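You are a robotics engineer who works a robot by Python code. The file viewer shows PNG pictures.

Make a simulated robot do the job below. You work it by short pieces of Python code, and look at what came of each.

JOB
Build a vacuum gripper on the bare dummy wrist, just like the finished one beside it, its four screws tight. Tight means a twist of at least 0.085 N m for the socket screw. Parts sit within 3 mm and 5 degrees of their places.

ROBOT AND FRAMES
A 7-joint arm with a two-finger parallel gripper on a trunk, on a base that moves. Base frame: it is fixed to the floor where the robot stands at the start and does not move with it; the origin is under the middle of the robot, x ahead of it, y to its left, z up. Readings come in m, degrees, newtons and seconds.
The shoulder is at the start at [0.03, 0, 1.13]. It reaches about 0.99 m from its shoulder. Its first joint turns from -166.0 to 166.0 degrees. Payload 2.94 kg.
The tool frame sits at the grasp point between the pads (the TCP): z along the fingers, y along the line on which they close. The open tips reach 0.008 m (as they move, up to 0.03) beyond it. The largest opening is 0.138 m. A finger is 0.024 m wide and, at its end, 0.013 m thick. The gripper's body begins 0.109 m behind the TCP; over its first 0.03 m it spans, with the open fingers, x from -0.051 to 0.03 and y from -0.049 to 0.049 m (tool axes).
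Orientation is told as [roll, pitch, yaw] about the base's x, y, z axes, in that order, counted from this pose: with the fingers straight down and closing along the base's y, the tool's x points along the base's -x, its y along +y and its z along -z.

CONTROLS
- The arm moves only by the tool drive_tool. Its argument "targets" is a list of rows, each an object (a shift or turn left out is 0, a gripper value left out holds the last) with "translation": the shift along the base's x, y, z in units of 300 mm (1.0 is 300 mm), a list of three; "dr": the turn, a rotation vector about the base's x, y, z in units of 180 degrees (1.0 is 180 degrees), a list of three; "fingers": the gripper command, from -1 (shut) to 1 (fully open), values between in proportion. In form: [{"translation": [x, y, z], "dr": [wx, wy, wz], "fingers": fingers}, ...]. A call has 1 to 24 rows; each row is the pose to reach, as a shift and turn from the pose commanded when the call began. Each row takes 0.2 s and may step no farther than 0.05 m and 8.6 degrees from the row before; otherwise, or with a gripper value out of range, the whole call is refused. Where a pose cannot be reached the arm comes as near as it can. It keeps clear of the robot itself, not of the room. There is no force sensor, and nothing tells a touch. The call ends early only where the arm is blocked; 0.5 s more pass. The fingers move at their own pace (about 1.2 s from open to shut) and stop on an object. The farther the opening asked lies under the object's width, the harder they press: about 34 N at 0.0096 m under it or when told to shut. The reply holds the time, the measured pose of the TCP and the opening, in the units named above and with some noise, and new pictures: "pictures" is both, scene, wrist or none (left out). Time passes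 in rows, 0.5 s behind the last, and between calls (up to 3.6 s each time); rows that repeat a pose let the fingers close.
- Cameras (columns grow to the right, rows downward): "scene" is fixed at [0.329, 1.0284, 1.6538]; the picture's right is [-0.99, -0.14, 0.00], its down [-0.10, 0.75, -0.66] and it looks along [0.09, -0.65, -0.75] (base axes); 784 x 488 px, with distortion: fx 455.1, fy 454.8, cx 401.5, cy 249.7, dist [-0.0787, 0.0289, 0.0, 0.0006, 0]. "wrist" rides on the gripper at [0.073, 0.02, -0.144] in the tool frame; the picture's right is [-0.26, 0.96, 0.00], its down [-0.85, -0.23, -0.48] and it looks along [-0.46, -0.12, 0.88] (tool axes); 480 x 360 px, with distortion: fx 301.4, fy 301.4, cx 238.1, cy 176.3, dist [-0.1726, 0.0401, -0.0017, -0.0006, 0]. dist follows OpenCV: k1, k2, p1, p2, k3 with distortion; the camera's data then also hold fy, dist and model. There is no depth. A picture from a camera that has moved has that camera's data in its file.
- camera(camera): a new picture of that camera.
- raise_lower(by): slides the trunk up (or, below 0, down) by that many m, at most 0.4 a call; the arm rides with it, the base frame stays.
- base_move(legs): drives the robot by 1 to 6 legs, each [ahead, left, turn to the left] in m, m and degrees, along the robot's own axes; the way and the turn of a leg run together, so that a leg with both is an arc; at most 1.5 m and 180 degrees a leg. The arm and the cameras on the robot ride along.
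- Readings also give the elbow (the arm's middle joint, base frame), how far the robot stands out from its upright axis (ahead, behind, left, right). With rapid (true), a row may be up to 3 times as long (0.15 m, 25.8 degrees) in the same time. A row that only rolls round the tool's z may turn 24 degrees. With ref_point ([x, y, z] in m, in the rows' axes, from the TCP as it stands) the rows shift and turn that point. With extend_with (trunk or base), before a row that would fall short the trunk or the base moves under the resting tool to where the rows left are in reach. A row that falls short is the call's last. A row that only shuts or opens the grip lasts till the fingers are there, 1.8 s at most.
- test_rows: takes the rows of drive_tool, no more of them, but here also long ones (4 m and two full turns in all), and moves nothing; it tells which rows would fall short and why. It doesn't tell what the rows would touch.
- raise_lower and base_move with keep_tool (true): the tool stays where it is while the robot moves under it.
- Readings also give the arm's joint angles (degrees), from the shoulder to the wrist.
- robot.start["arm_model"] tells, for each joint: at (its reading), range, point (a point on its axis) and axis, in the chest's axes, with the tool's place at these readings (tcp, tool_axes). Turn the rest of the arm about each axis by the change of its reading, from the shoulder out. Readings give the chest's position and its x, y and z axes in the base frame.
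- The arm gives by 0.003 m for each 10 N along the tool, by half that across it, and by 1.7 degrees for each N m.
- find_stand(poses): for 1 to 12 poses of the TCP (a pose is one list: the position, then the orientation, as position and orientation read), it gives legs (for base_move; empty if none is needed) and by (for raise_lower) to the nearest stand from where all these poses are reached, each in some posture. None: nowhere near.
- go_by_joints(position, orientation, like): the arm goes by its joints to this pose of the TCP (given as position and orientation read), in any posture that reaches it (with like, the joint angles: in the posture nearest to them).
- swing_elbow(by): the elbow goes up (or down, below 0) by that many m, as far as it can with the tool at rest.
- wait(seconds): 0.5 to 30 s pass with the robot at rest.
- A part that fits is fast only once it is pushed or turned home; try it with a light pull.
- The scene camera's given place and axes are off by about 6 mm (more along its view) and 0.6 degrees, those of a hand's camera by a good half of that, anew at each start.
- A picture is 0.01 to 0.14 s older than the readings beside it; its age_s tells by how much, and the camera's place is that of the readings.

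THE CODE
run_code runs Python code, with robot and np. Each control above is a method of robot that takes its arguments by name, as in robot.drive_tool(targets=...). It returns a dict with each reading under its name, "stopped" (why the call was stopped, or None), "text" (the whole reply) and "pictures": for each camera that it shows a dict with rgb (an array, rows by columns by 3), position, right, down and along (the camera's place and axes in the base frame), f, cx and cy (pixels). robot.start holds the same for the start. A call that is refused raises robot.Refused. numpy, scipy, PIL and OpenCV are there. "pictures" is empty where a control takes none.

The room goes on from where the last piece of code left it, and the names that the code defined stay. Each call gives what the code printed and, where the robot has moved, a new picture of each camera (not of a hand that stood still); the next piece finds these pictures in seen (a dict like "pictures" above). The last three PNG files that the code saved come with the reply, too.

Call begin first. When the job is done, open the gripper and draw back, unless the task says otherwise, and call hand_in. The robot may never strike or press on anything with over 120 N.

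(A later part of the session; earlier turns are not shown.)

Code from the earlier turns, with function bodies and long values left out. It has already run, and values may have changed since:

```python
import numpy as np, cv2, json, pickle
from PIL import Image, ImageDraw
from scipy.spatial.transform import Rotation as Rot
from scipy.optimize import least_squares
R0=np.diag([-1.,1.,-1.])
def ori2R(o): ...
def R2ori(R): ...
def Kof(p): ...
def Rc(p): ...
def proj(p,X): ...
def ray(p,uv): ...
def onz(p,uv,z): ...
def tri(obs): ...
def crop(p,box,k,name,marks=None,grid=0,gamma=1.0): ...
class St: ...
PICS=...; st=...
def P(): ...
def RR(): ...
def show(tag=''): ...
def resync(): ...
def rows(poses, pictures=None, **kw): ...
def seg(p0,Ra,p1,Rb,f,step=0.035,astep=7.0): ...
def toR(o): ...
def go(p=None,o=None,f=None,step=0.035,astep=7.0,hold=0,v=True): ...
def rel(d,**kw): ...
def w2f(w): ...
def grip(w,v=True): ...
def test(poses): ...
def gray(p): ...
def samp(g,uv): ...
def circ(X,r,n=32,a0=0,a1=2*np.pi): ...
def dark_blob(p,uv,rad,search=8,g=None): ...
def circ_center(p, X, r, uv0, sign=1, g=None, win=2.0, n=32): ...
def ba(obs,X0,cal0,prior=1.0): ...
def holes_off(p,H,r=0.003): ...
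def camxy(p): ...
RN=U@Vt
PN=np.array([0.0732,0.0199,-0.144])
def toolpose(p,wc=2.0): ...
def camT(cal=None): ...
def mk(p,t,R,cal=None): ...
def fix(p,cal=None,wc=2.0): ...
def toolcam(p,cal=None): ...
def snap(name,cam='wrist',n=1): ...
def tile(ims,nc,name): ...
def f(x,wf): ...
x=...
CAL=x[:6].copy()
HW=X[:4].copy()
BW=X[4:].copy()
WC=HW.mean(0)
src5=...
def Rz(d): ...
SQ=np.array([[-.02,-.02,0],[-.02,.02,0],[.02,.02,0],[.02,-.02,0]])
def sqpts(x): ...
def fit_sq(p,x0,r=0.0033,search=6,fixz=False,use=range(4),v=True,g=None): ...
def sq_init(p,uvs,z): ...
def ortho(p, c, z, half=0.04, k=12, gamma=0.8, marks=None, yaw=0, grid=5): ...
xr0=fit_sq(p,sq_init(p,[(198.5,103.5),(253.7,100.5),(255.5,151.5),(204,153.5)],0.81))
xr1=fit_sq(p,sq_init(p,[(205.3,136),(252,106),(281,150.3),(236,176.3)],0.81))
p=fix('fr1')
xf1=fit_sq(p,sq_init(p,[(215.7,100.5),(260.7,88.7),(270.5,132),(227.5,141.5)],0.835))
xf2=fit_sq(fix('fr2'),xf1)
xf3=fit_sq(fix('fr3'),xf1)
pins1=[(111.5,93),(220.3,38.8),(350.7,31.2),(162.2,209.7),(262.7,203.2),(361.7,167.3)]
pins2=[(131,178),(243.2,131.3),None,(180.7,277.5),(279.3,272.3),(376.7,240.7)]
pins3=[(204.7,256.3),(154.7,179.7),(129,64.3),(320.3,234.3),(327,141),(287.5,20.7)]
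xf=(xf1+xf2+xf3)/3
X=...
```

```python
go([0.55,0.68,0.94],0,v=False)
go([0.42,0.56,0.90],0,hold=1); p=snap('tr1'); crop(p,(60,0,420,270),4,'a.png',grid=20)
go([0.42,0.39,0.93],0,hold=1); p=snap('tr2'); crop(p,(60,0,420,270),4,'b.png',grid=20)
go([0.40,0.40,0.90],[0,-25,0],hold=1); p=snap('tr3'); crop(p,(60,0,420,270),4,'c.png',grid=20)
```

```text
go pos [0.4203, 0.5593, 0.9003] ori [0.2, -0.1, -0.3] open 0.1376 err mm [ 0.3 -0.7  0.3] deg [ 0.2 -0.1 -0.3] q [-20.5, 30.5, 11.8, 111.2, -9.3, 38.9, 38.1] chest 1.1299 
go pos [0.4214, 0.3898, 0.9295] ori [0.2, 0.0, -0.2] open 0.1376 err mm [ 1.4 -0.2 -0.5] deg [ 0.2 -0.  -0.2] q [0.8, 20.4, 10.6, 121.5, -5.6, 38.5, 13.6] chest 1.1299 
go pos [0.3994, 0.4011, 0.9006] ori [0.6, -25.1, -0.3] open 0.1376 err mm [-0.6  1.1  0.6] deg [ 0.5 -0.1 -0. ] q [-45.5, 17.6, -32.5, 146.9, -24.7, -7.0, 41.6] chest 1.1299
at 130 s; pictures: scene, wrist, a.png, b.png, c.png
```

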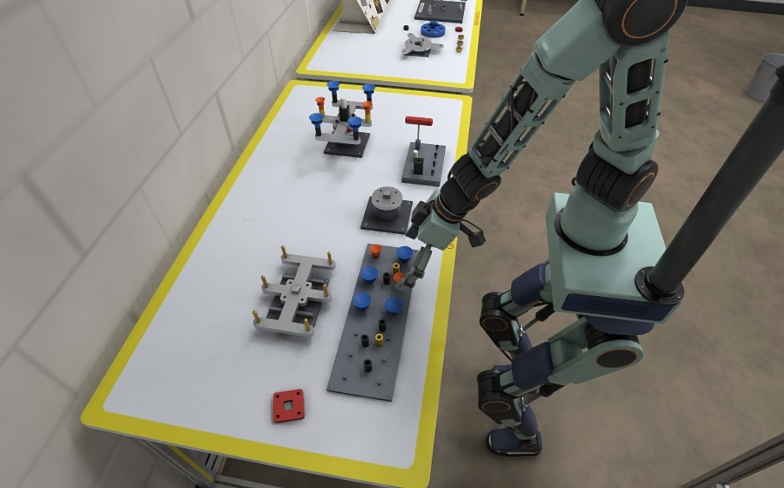

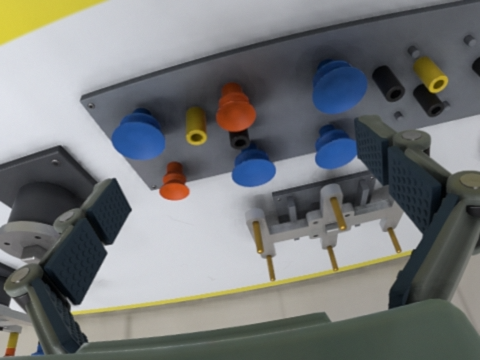

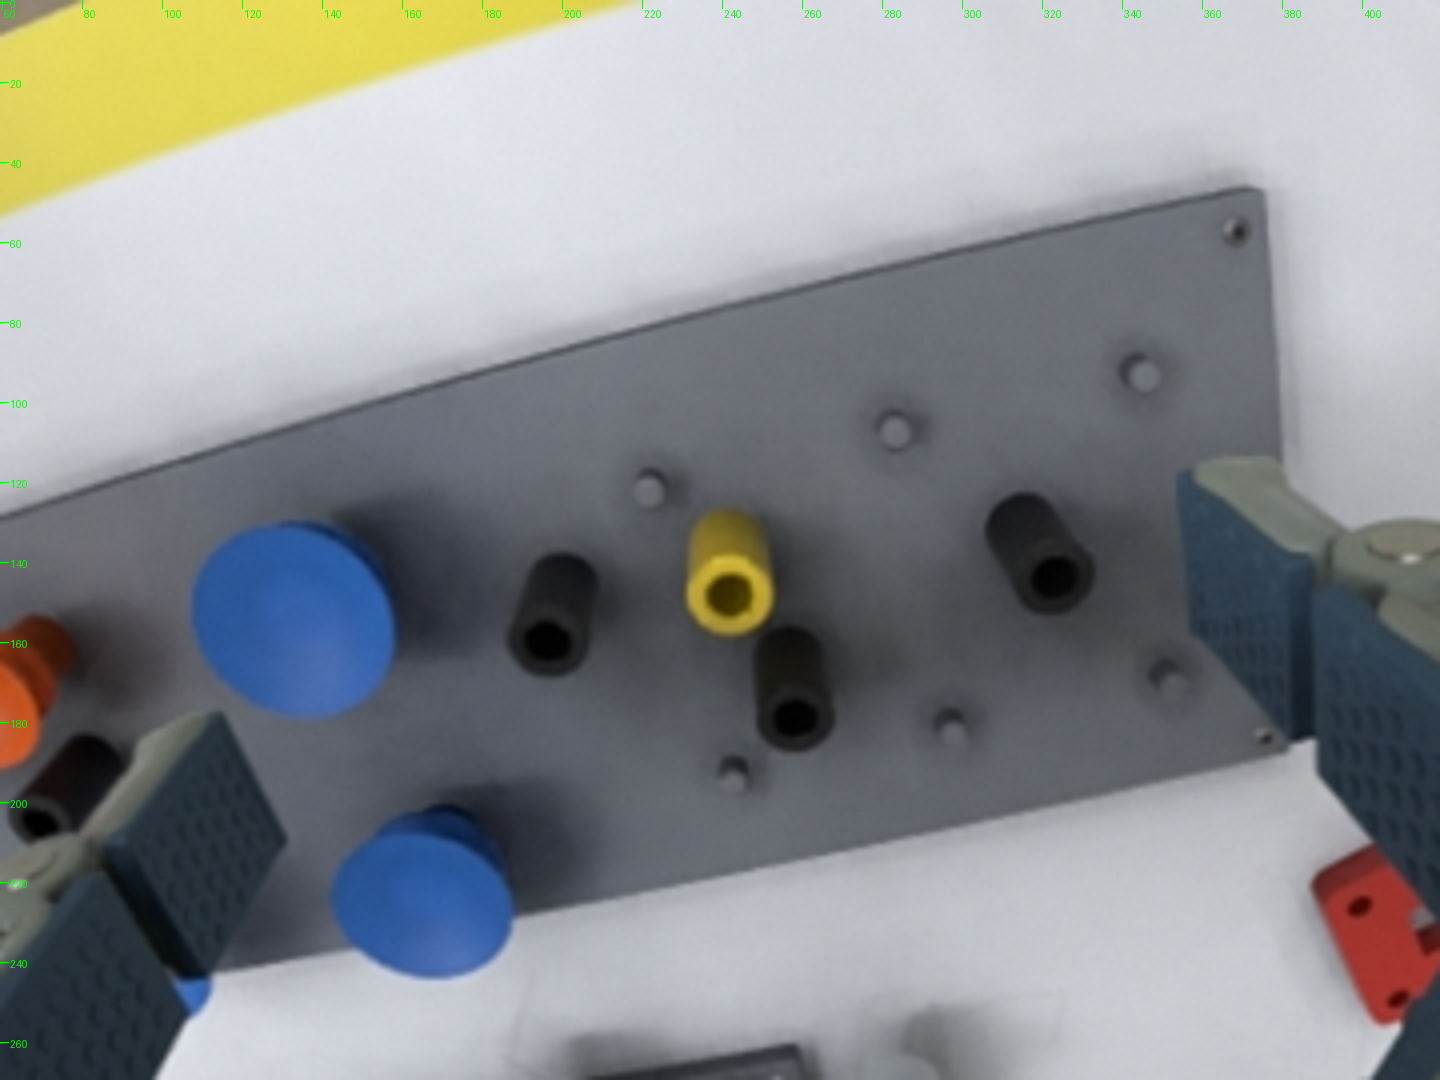

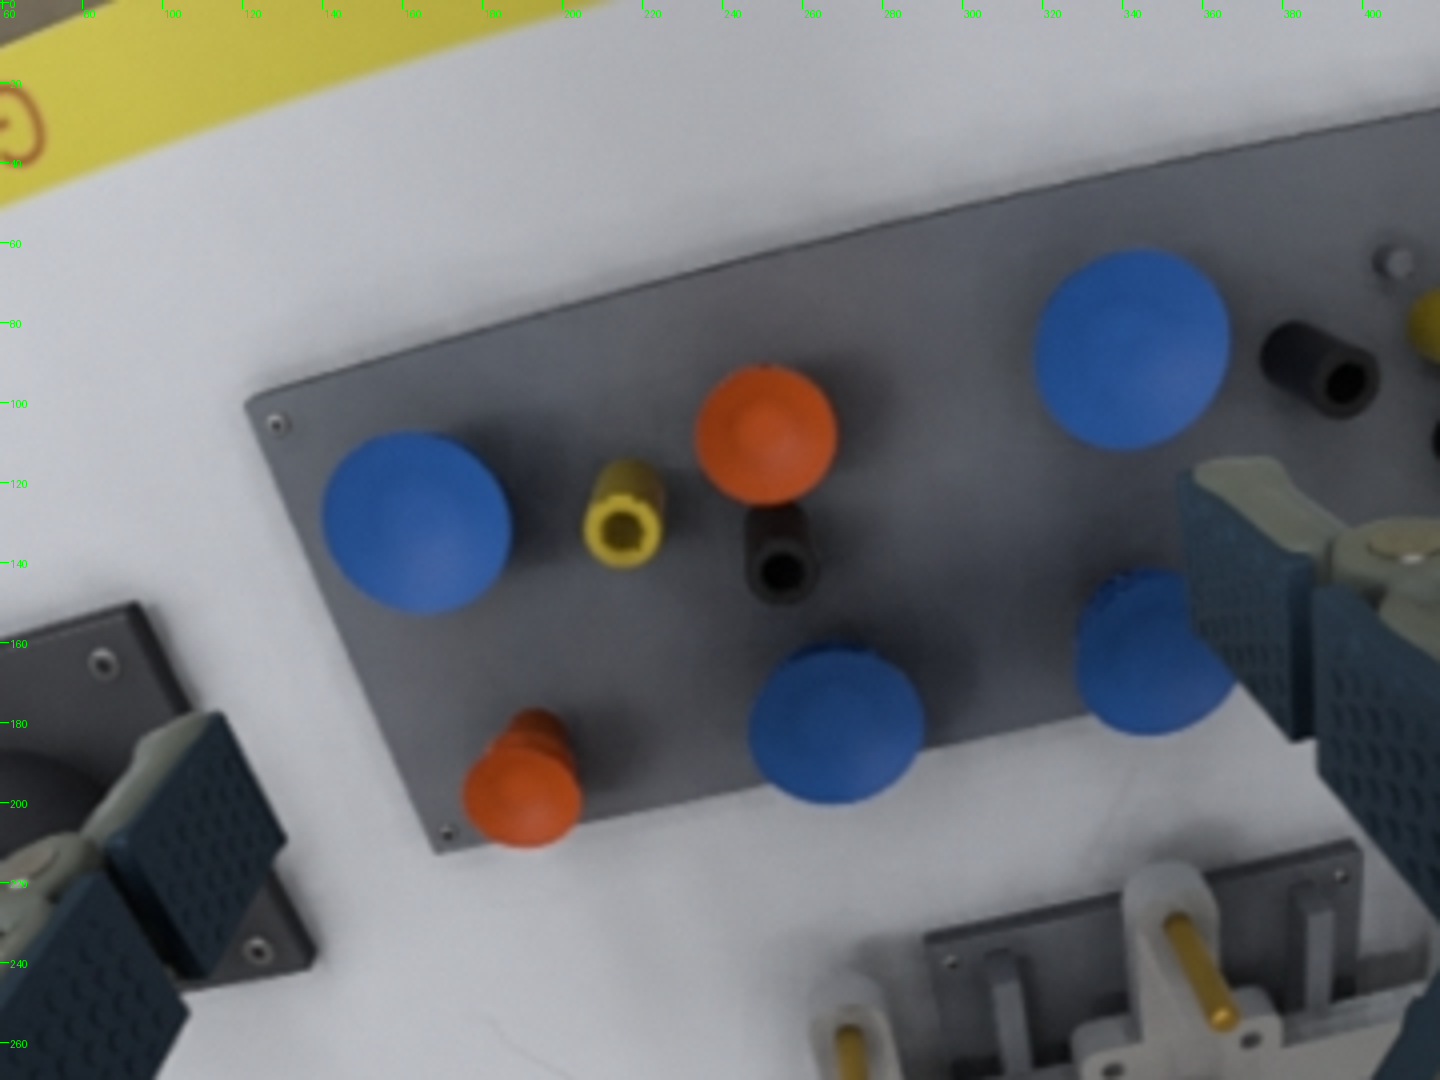

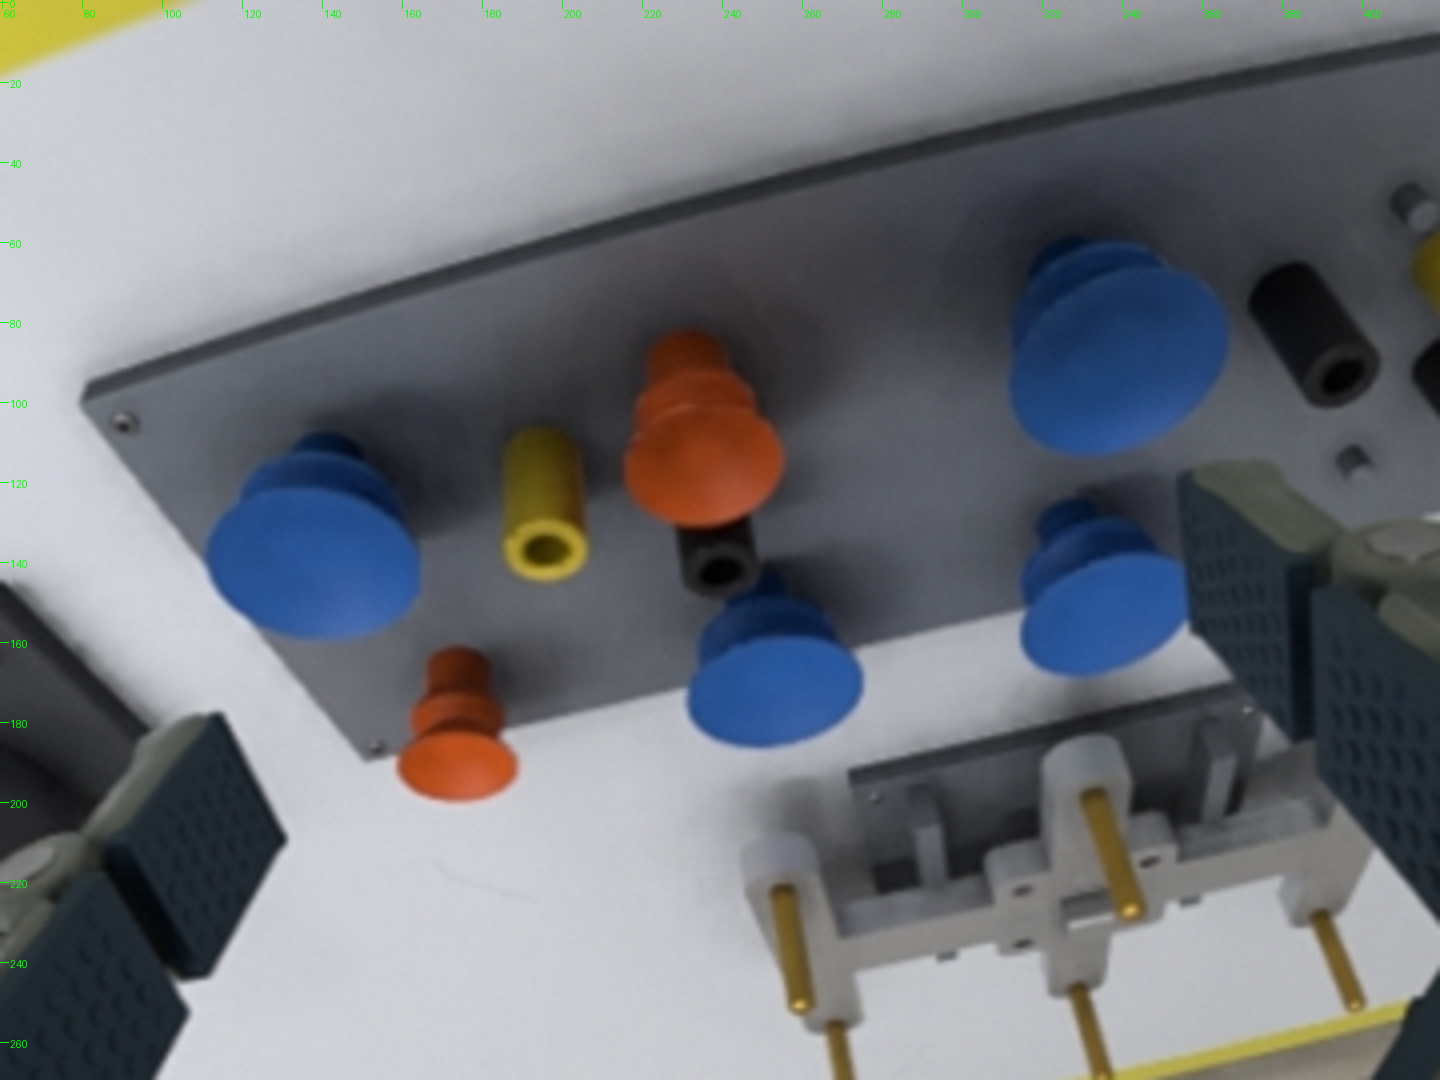

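```python
go([0.43,0.39,0.95],0)
go([0.45,0.42,0.92],-80,astep=8,hold=1); p=snap('tr4'); 
go([0.45,0.30,0.99],-30,astep=8)
go([0.42,0.05,1.00],-30,astep=8,v=False)
go([0.40,0.0,0.99],-75,astep=8,hold=1); p=snap('st2'); crop(p,(100,30,380,300),4,'a.png',grid=20)
go([0.385,0.02,0.92],-80,astep=8,hold=1); p=snap('st3'); crop(p,(100,30,380,300),4,'b.png',grid=20)
crop(fix('tr4'),(60,0,420,300),3,'c.png',grid=20)
```

```text
go pos [0.43, 0.3902, 0.9482] ori [0.3, 0.0, -0.3] open 0.1376 err mm [ 0.   0.2 -1.8] deg [ 0.3 -0.  -0.3] q [6.8, 19.7, 17.2, 118.9, -8.1, 42.4, 15.6] chest 1.1299 
go pos [0.4509, 0.4205, 0.9201] ori [0.1, -0.1, -80.3] open 0.1376 err mm [0.9 0.5 0.1] deg [-0.1 -0.1 -0.3] q [-13.3, 25.4, -1.6, 115.0, 1.0, 39.5, 91.3] chest 1.1299 
go pos [0.4501, 0.3005, 0.9902] ori [0.2, -0.2, -30.1] open 0.1376 err mm [0.1 0.5 0.2] deg [ 0.1 -0.3 -0.1] q [9.2, 16.8, 5.6, 113.7, -1.8, 49.2, 27.3] chest 1.1299 
go pos [0.3993, 0.0007, 0.99] ori [0.2, -0.1, -75.3] open 0.1376 err mm [-0.7  0.7  0. ] deg [-0.  -0.2 -0.3] q [32.4, 27.2, -11.6, 98.2, 6.5, 55.1, 28.7] chest 1.1295 
go pos [0.3838, 0.0198, 0.9195] ori [0.2, -0.1, -80.1] open 0.1376 err mm [-1.2 -0.2 -0.5] deg [-0.1 -0.2 -0.1] q [31.3, 30.6, -11.9, 106.7, 8.8, 43.4, 32.1] chest 1.1295
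at 141 s; pictures: scene, wrist, a.png, b.png, c.png
```

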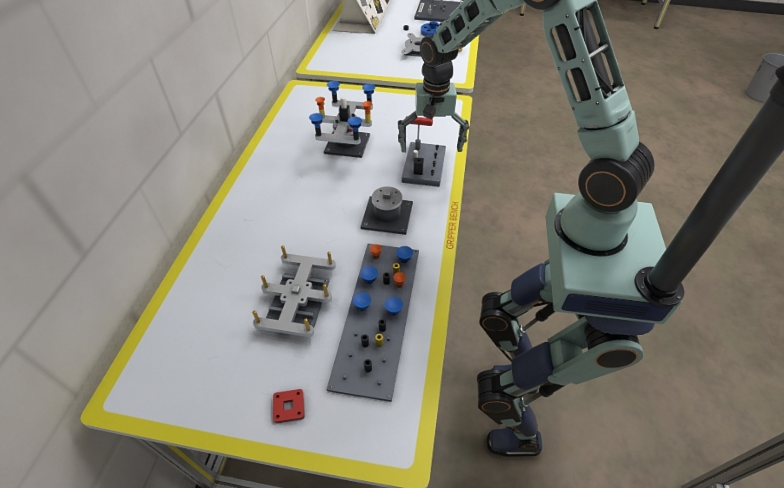

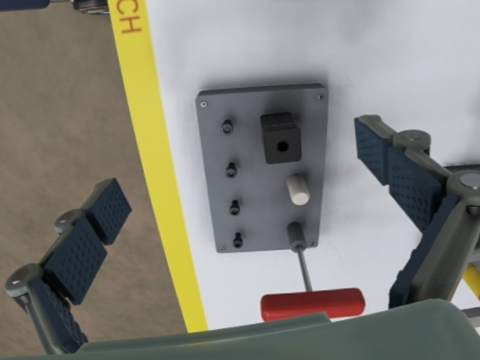

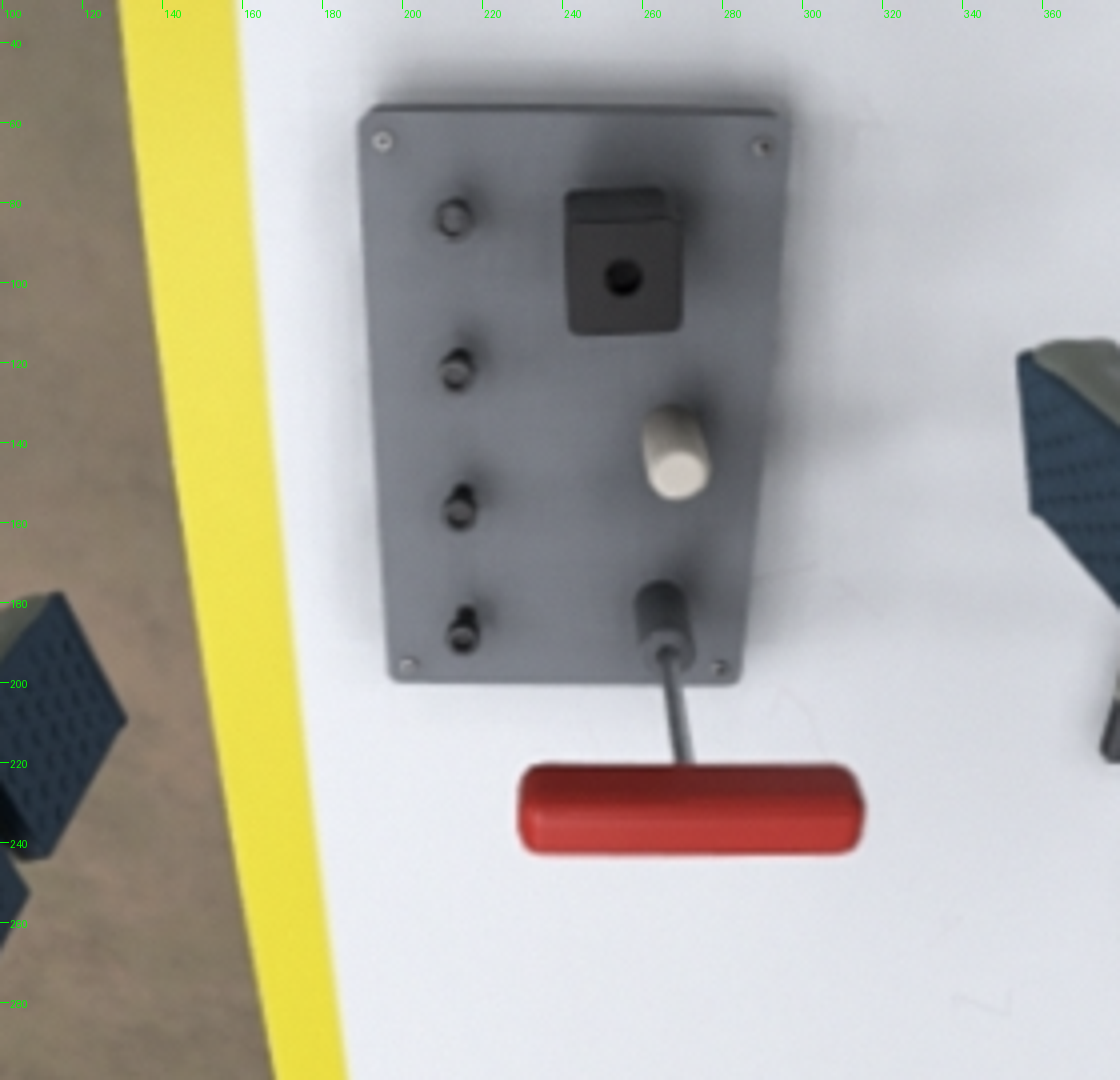

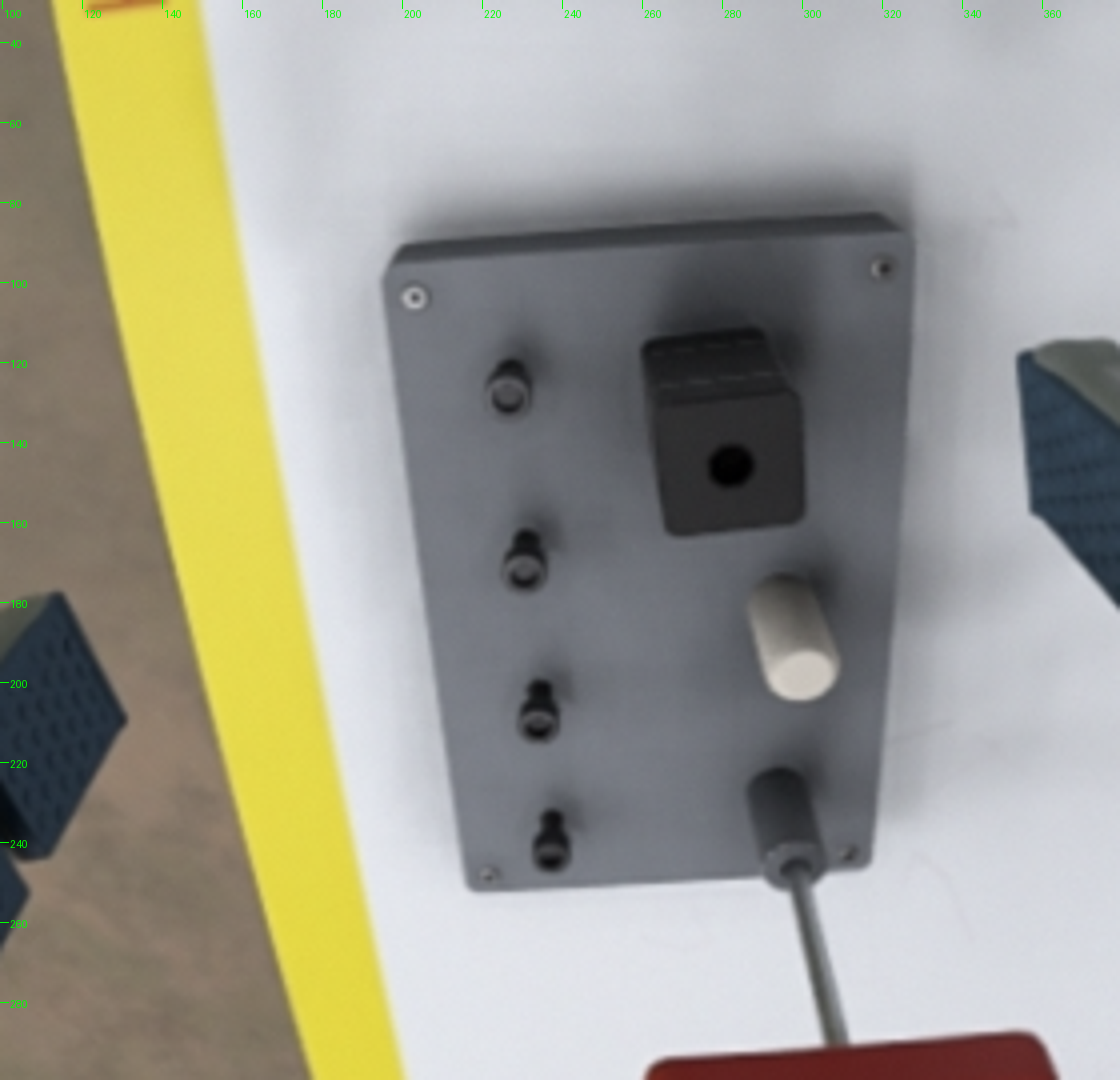

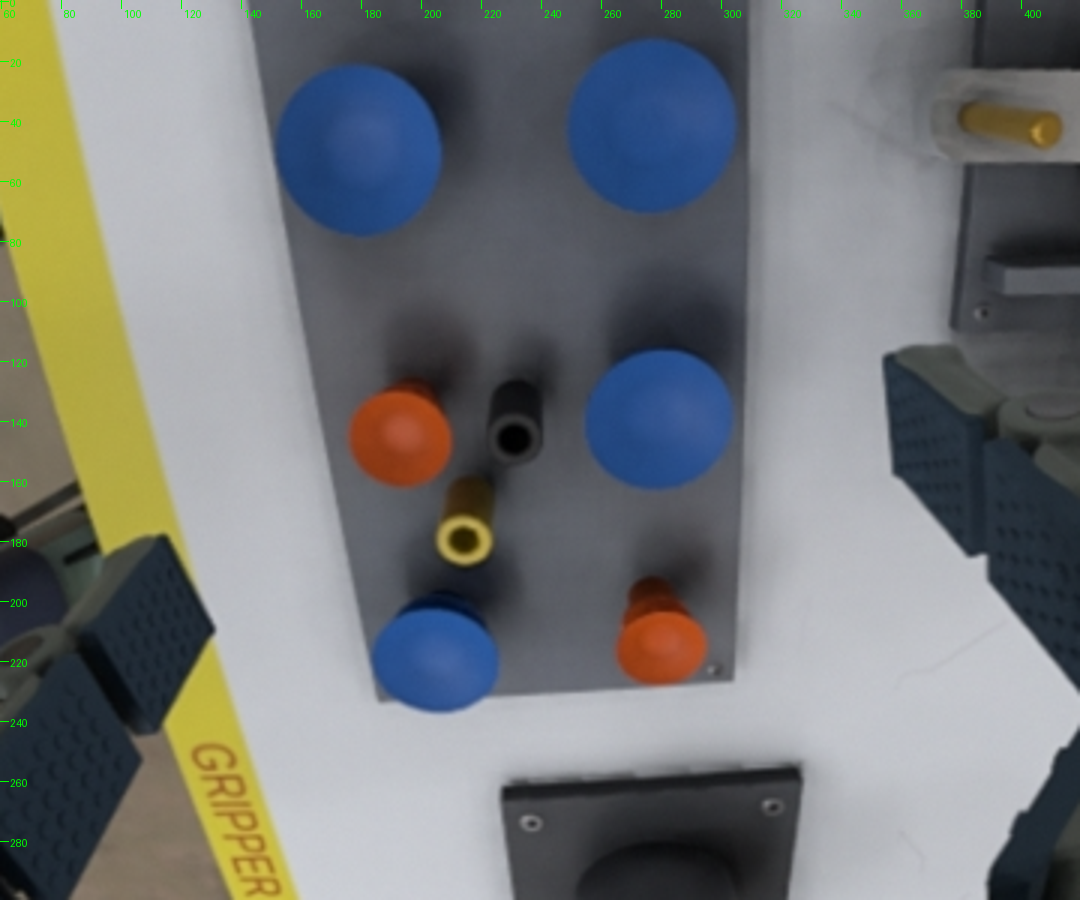

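```python
def T(**kw):
    X,r=tri([(fix(n),np.array(u)) for n,u in kw.items()]); return X.round(4),np.abs(r).max()
A={}
A['s1']=T(st1=(293.7,76),st2=(212.7,84),st3=(226.2,128))
A['s2']=T(st1=(258.2,84.5),st2=(213.3,122.3),st3=(230.3,171.5))
A['s3']=T(st1=(222.8,93),st2=(214,157.3),st3=(233.8,209.7))
A['s4']=T(st1=(188.5,101.7),st2=(215,189),st3=(237,242.3))
A['ej']=T(st1=(298,120.5),st2=(254.8,98.5),st3=(281.7,145.7))
A['sil']=T(st1=(252.3,141.8),st2=(268.3,147.8),st3=(299.5,197.8))
A['tube']=T(st2=(266,192.5),st3=(298,246),st1=(206,152.5))
A['standbolt']=T(st1=(305.5,54.5),st2=(194.6,64.5),st3=(202.7,103.4))
A['y1']=T(tr2=(214.5,132),tr3=(195.5,136.5),tr4=(214,179))
A['k1']=T(tr2=(254.7,142),tr3=(239,141.3),tr4=(230.5,145.5))
A['k2']=T(tr1=(196,159),tr2=(395.3,94.7),tr3=(395,92.8))
A['o1']=T(tr2=(250.7,107.8),tr3=(235.2,116.5),tr4=(192.7,145))
A['o2']=T(tr2=(189.5,198.5),tr3=(173.5,190.7),tr4=(280,215))
A['b1']=T(tr2=(163.5,129.7),tr3=(137.5,140),tr4=(204.5,219.3))
A['b2']=T(tr2=(268,180.5),tr3=(253,172),tr4=(279,139))
A['b3']=T(tr1=(132.5,154.5),tr2=(342,86.5),tr3=(338.7,89.3),tr4=(179,49.5))
A['b4']=T(tr1=(164.7,225.3),tr4=(276.5,41.3))
A['traybolt']=T(tr2=(128.3,105.2),tr3=(90,104.8))
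for k,v in A.items(): print(k,v)
z=A['k2'][0][2]
for k,u in {'y2':(241.5,147.8),'k3':(257.8,178.8),'k4':(322.7,143.3)}.items(): A[k]=(onz(fix('tr1'),u,z)[0].round(4),0); print(k,A[k])
print('fin'); 
print('sil top',T(fin1=(261.7,142.5),fin2=(281.7,225),fin3=(278.7,212.3),fin4=(260.7,226)))
print('blue',T(fin1=(155,106.3),fin2=(173,189.5),fin3=(166.7,192),fin4=(206.5,253.5)))
print('orange',T(fin1=(244.6,66),fin2=(266.3,153),fin3=(267,156.7),fin4=(192.7,220.7)))
print('screw',T(fin1=(236.3,107.7),fin2=(253.5,177.7),fin3=(245.7,152),fin4=(235.2,185.7)))
print('screw',T(fin1=(271.3,99.5),fin2=(289.3,170),fin3=(284.2,143),fin4=(236.7,165)))
print('bolt',T(fin1=(211.3,76.2),fin2=(224.8,132),fin3=(208,86.5)),T(fin1=(281.2,58.7),fin2=(297,115.5),fin3=(289.7,66.3)))
```

```text
s1 (array([0.3768, 0.0155, 0.8307]), np.float64(0.7))
s2 (array([ 0.3761, -0.0243,  0.8313]), np.float64(0.5))
s3 (array([ 0.3752, -0.0645,  0.8318]), np.float64(0.4))
s4 (array([ 0.3745, -0.1046,  0.832 ]), np.float64(0.2))
ej (array([0.4178, 0.0077, 0.8583]), np.float64(0.7))
sil (array([ 0.4333, -0.0459,  0.8484]), np.float64(0.6))
tube (array([ 0.4329, -0.1006,  0.8478]), np.float64(0.5))
standbolt (array([0.3588, 0.0341, 0.8201]), np.float64(0.8))
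y1 (array([0.427 , 0.3703, 0.8341]), np.float64(0.7))
k1 (array([0.4446, 0.4005, 0.8337]), np.float64(0.5))
k2 (array([0.4332, 0.5247, 0.8341]), np.float64(0.7))
o1 (array([0.4142, 0.4048, 0.8377]), np.float64(1.4))
o2 (array([0.4831, 0.3281, 0.8365]), np.float64(0.8))
b1 (array([0.4127, 0.3297, 0.8365]), np.float64(0.7))
b2 (array([0.4841, 0.4034, 0.8359]), np.float64(1.0))
b3 (array([0.4155, 0.4795, 0.8363]), np.float64(1.0))
b4 (array([0.485 , 0.479 , 0.8385]), np.float64(0.5))
traybolt (array([0.3886, 0.2973, 0.8093]), np.float64(0.2))
y2 (array([0.434 , 0.5609, 0.8341]), 0)
k3 (array([0.4633, 0.5665, 0.8341]), 0)
k4 (array([0.4463, 0.6213, 0.8341]), 0)
fin
sil top (array([ 0.6541, -0.115 ,  0.9612]), np.float64(1.7))
blue (array([ 0.5959, -0.2028,  0.9505]), np.float64(2.8))
orange (array([ 0.5846, -0.1132,  0.9491]), np.float64(0.9))
screw (array([ 0.6343, -0.1346,  0.8949]), np.float64(0.7))
screw (array([ 0.635 , -0.0946,  0.8954]), np.float64(0.7))
bolt (array([ 0.6062, -0.1628,  0.8078]), np.float64(0.6)) (array([ 0.6078, -0.0662,  0.8082]), np.float64(0.5))
at 141 s; pictures: none, as the robot has not moved
```

```python
src6=r'''
def fixc(p):
    if isinstance(p,str): p=PICS[p]
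    t,R=toolpose(p,4.0); return mk(p,p['cmd'],R)
def look(name='t',n=1,wait=0):
    if wait: st.r=robot.wait(seconds=wait)
    snap(name,n=n); return fixc(name)
def tipz(w): return float(np.interp(w,[0,0.025,0.04,0.06,0.08,0.1,0.138],[0.0288,0.0293,0.0294,0.0285,0.0262,0.0224,0.0078]))
def yawnow(): return R2ori(st.CR)[2]
def path(pts,step=0.035,astep=8,f=None,hold=1,v=True):
    L=[]; p0,Ra=st.C,st.CR; f=st.f if f is None else f
    for p,o in pts:
        Rb=Ra if o is None else toR(o); L+=seg(p0,Ra,p,Rb,f,step,astep); p0,Ra=np.array(p,float),Rb
    rows(L+[L[-1]]*hold)
    if v: show('path')
'''
open('h6.py','w').write(src6); exec(src6)
path([([0.385,0.03,1.0],-80),([0.47,0.3,0.99],-30),([0.56,0.68,0.95],10),([0.5842,0.7196,0.90],18.2)])
grip(0.08,v=False)
go([0.5842,0.7196,0.848],18.2,step=0.015,hold=1)
p=look('red2'); xr=fit_sq(p,(xr0+xr1)/2)
crop(p,(120,40,360,260),4,'a.png',marks=proj(p,sqpts(xr)))
```

```text
path pos [0.5839, 0.7207, 0.9] ori [-0.1, -0.2, 18.2] open 0.1376 err mm [-0.3  1.1  0. ] deg [-0.  -0.2 -0. ] q [-29.0, 65.1, 15.7, 44.8, -15.2, 71.6, 22.4] chest 1.1303 
go pos [0.5846, 0.7194, 0.8478] ori [-0.2, -0.2, 18.2] open 0.0797 err mm [ 0.4 -0.2 -0.2] deg [-0.1 -0.3 -0. ] q [-29.2, 69.2, 15.0, 45.3, -15.4, 66.9, 22.6] chest 1.1303 
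sq [ 0.5899  0.7172  0.8094 18.4292] n 1 res 0.00 r 2.96
at 149 s; pictures: scene, wrist, a.png
```

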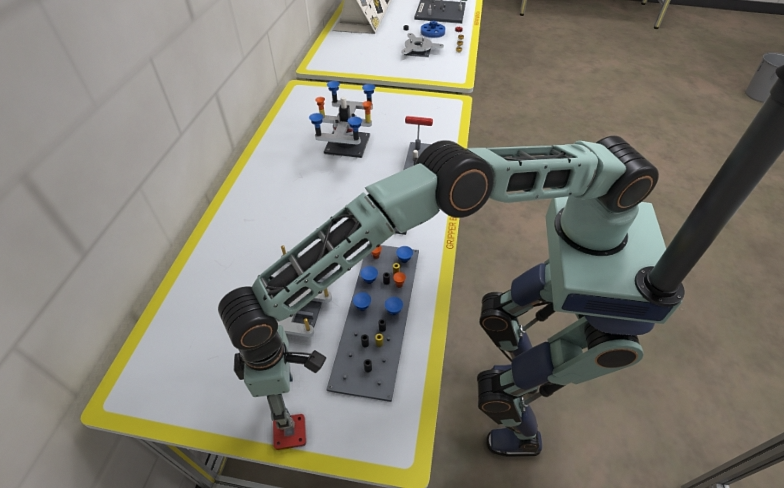

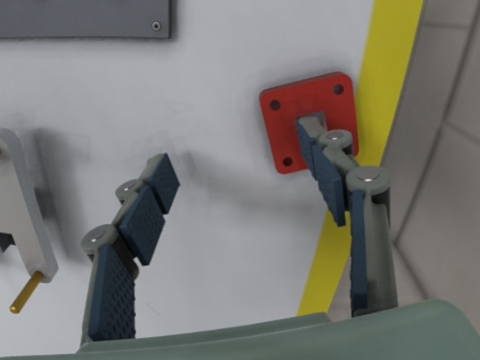

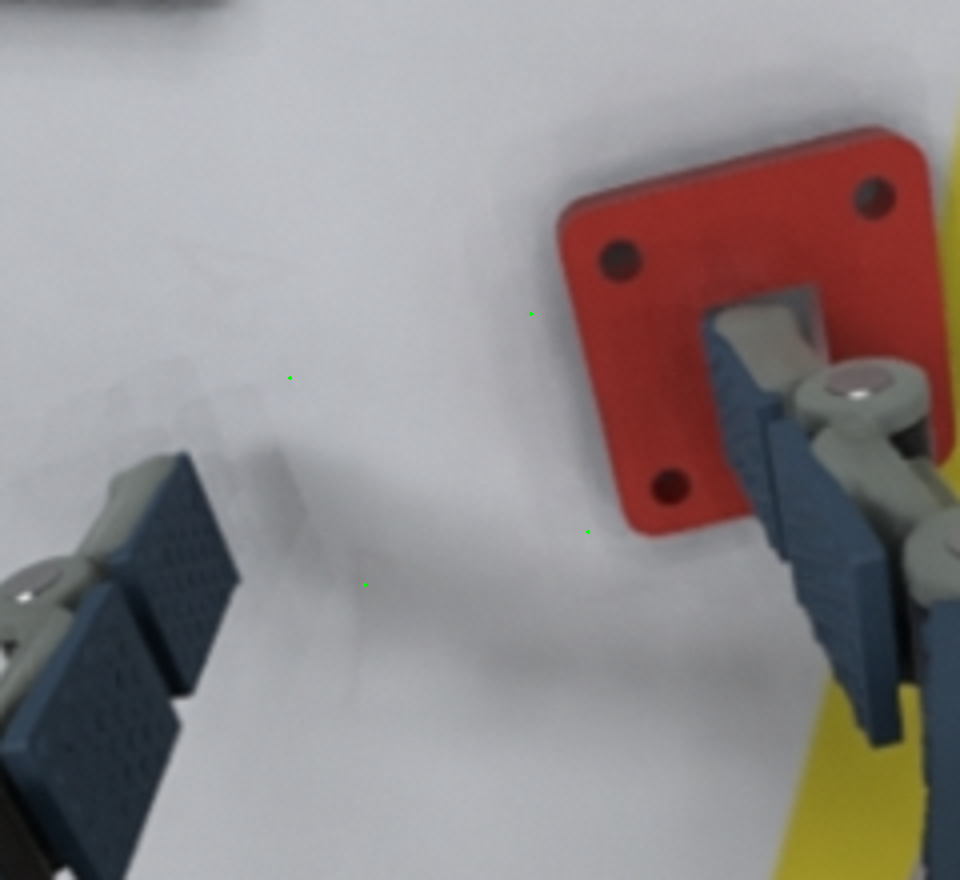

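```python
p=fixc('red2'); x1=fit_sq(p,sq_init(p,[(274.5,104.5),(338,89),(345,147),(287.3,161.3)],0.8094),use=[0,1,3])
go([0.5842,0.7196,0.88],step=0.02); grip(0.138,v=False)
p=look('red3',wait=1); x2=fit_sq(p,x1)
p=look('red4',wait=3); x3=fit_sq(p,x2)
test([([x3[0],x3[1],0.88],x3[3]),([x3[0],x3[1],0.83],x3[3]),([x3[0],x3[1],0.92],x3[3])])
```

```text
sq [ 0.5679  0.7682  0.8097 18.3959] n 3 res 0.03 r 3.27
go pos [0.5852, 0.7204, 0.8815] ori [-0.1, -0.2, 18.2] open 0.0797 err mm [1.  0.8 1.5] deg [-0.  -0.2 -0. ] q [-29.2, 66.4, 15.2, 45.3, -15.0, 69.6, 22.5] chest 1.1303 
sq [ 0.568   0.768   0.8088 18.4031] n 4 res 0.03 r 3.23
sq [ 0.568   0.768   0.8088 18.4088] n 4 res 0.03 r 3.24
every row is in reach
at 155 s; pictures: scene, wrist
```

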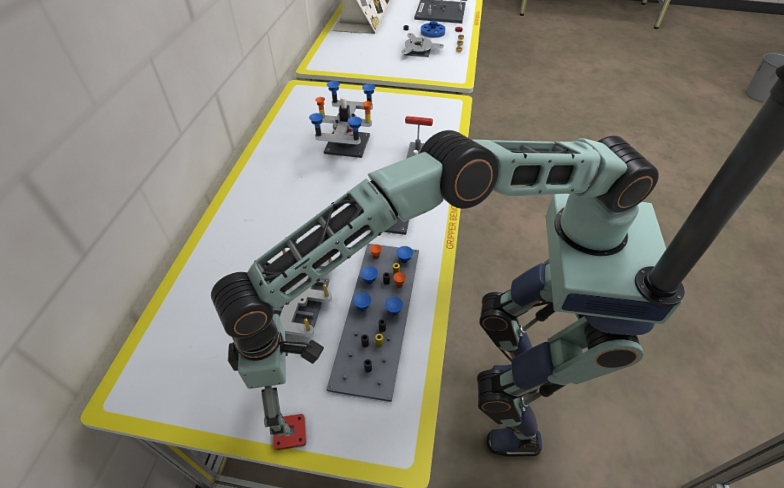

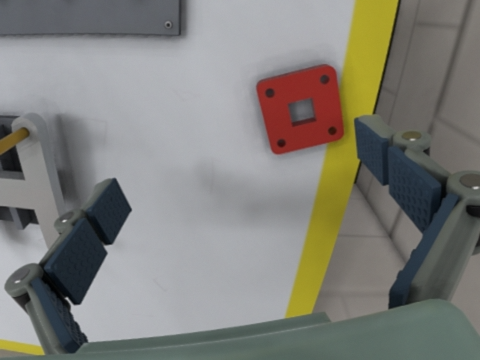

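```python
go([0.568,0.768,0.88],18.4,step=0.02,v=False); grip(0.08,v=False)
go([0.568,0.768,0.846],18.4,step=0.012,hold=1)
p=look('red5'); xr=fit_sq(p,x3)
crop(p,(120,40,360,260),4,'a.png',marks=proj(p,sqpts(xr)))
```

```text
go pos [0.5682, 0.7677, 0.845] ori [0.2, -0.1, 18.2] open 0.0803 err mm [ 0.2 -0.3 -1. ] deg [ 0.2 -0.  -0.2] q [-34.3, 73.6, 14.6, 36.5, -14.7, 70.8, 25.3] chest 1.1303 
sq [ 0.569   0.7687  0.8104 18.5841] n 4 res 0.05 r 3.26
at 158 s; pictures: scene, wrist, a.png
```

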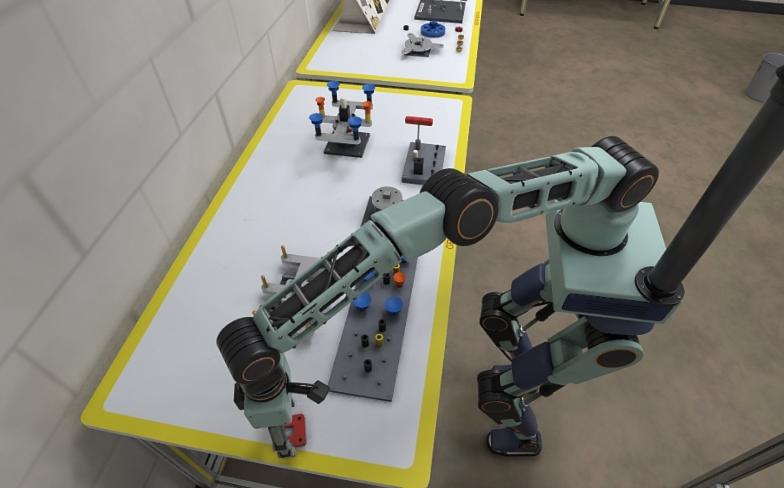

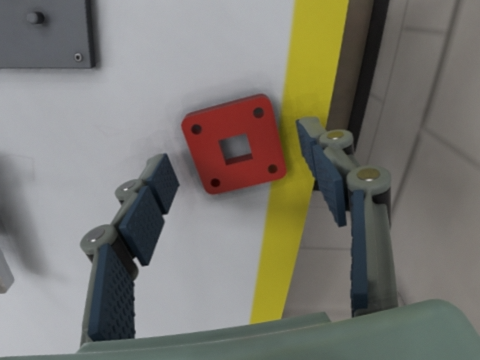

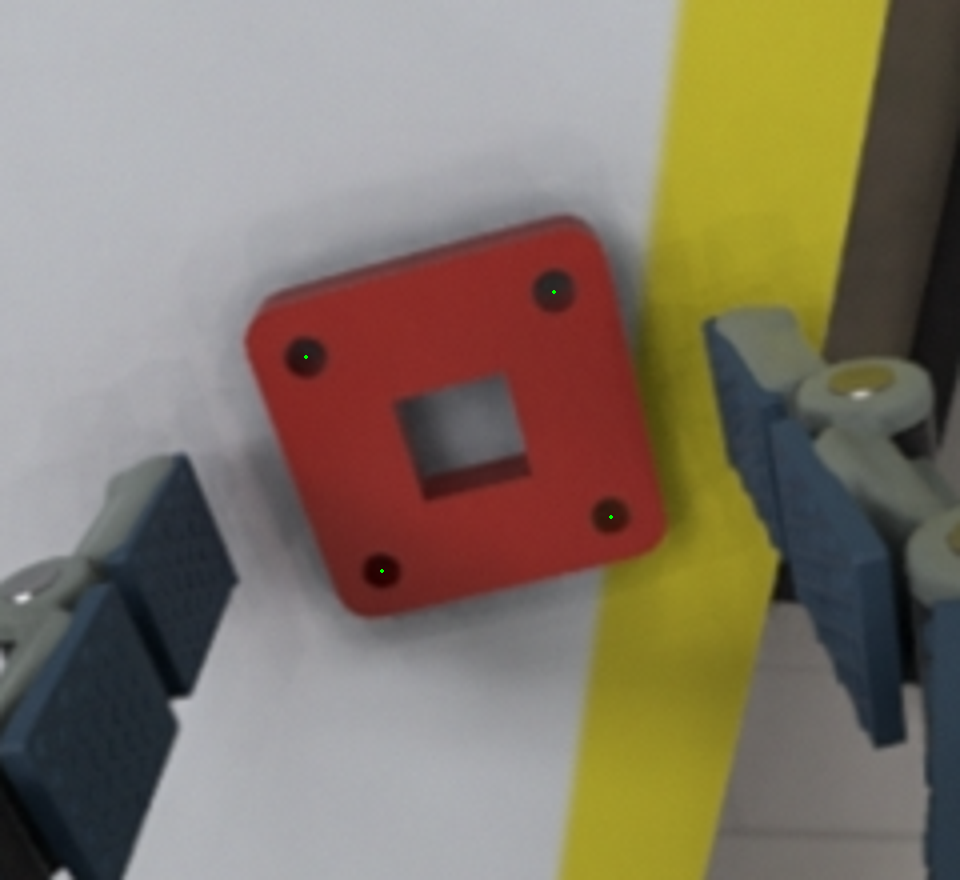

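```python
go([xr[0],xr[1],0.8328],18.5,step=0.006,hold=1)
grip(0.064,v=False); grip(0.050); p=look('red6'); x=fit_sq(p,xr)
rel([0,0,0.03],step=0.008,hold=1)
p=look('red7')
def heldcam(name):
    # picture in a frame at the TCP with base axes at zero turn (x ahead, y left, z up)
    return mk(PICS[name],np.zeros(3),R0)
hr=fit_sq(heldcam('red7'),[0,0,-0.0225,0])
crop(p,(120,40,360,260),4,'a.png',marks=proj(heldcam('red7'),sqpts(hr)))
```

```text
go pos [0.5702, 0.7686, 0.8331] ori [0.2, -0.2, 18.2] open 0.0803 err mm [ 1.2 -0.1  0.3] deg [ 0.3 -0.1 -0.3] q [-34.5, 75.3, 14.5, 34.9, -14.7, 70.5, 25.1] chest 1.1303 
grip pos [0.5702, 0.7686, 0.833] ori [0.2, -0.2, 18.6] open 0.0581 err mm [ 1.2 -0.1  0.2] deg [ 0.3 -0.1  0.1] q [-34.5, 75.4, 14.6, 34.9, -14.8, 70.6, 24.5] chest 1.1303 
sq [ 0.568   0.7684  0.8094 18.4438] n 4 res 0.03 r 3.27
go pos [0.5701, 0.7685, 0.8629] ori [0.2, -0.2, 18.6] open 0.0581 err mm [ 1.1 -0.2  0.1] deg [ 0.3 -0.1  0.1] q [-34.4, 72.7, 14.6, 35.2, -14.5, 72.8, 24.5] chest 1.1303 
sq [-0.0008 -0.0001 -0.0232  0.0125] n 2 res 0.00 r 2.96
at 162 s; pictures: scene, wrist, a.png
```

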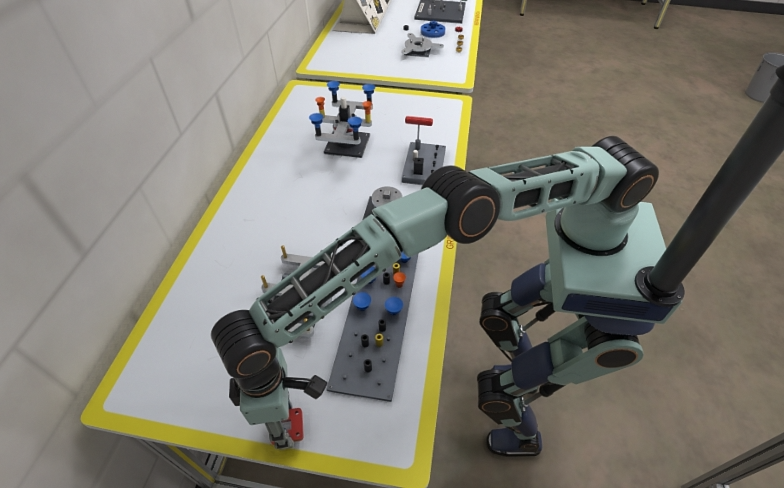

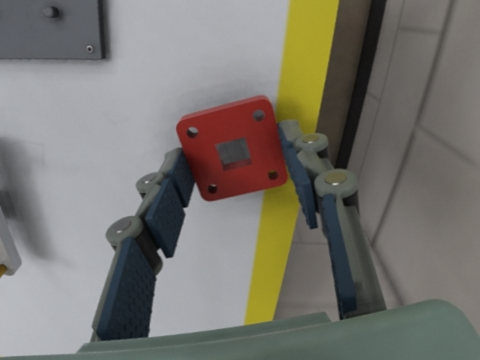

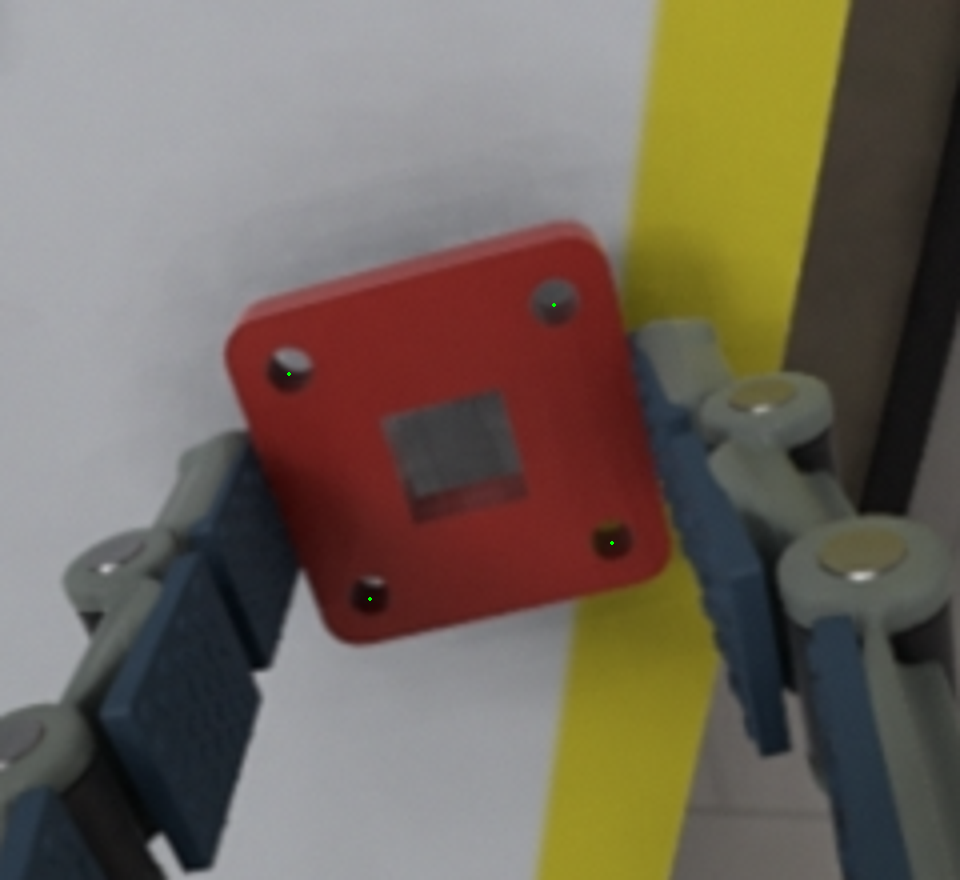

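```python
hr=fit_sq(heldcam('red6'),[0,0,-0.0225,0])
for z in [0.879,0.882,0.885]:
    print(z,[((onz(fix('c3'),[(218.7,141),(241,146),(235.5,166),(213.5,161)],z)-WC)@Rz(-1)*1000)[:,:2].round(1).tolist()])
tile([ortho(fix(n),WC,0.883,0.02,10,yaw=-1) for n in ['c3','c2','c17','c13','c6','c8']],3,'a.png')
path([([0.56,0.75,0.93],18),([0.52,0.4,0.96],5),([0.484,0.178,0.955],-1)])
p=look('w1'); crop(p,(120,0,360,220),4,'b.png',marks=proj(p,np.vstack([HW,BW])))
```

```text
sq [-0.001   0.     -0.0234 -0.0861] n 4 res 0.05 r 3.27
0.879 [[[5.3, 7.0], [5.9, -7.6], [-8.9, -8.0], [-9.3, 6.9]]]
0.882 [[[6.5, 7.1], [7.1, -7.2], [-7.5, -7.7], [-7.9, 7.0]]]
0.885 [[[7.7, 7.2], [8.3, -6.9], [-6.0, -7.3], [-6.4, 7.1]]]
path pos [0.4833, 0.1779, 0.9545] ori [-0.2, 0.0, -1.3] open 0.0581 err mm [-0.7 -0.1 -0.5] deg [-0.2  0.  -0.3] q [25.6, 27.9, 9.3, 103.7, -6.1, 48.7, -12.1] chest 1.13
at 167 s; pictures: scene, wrist, a.png, b.png
```

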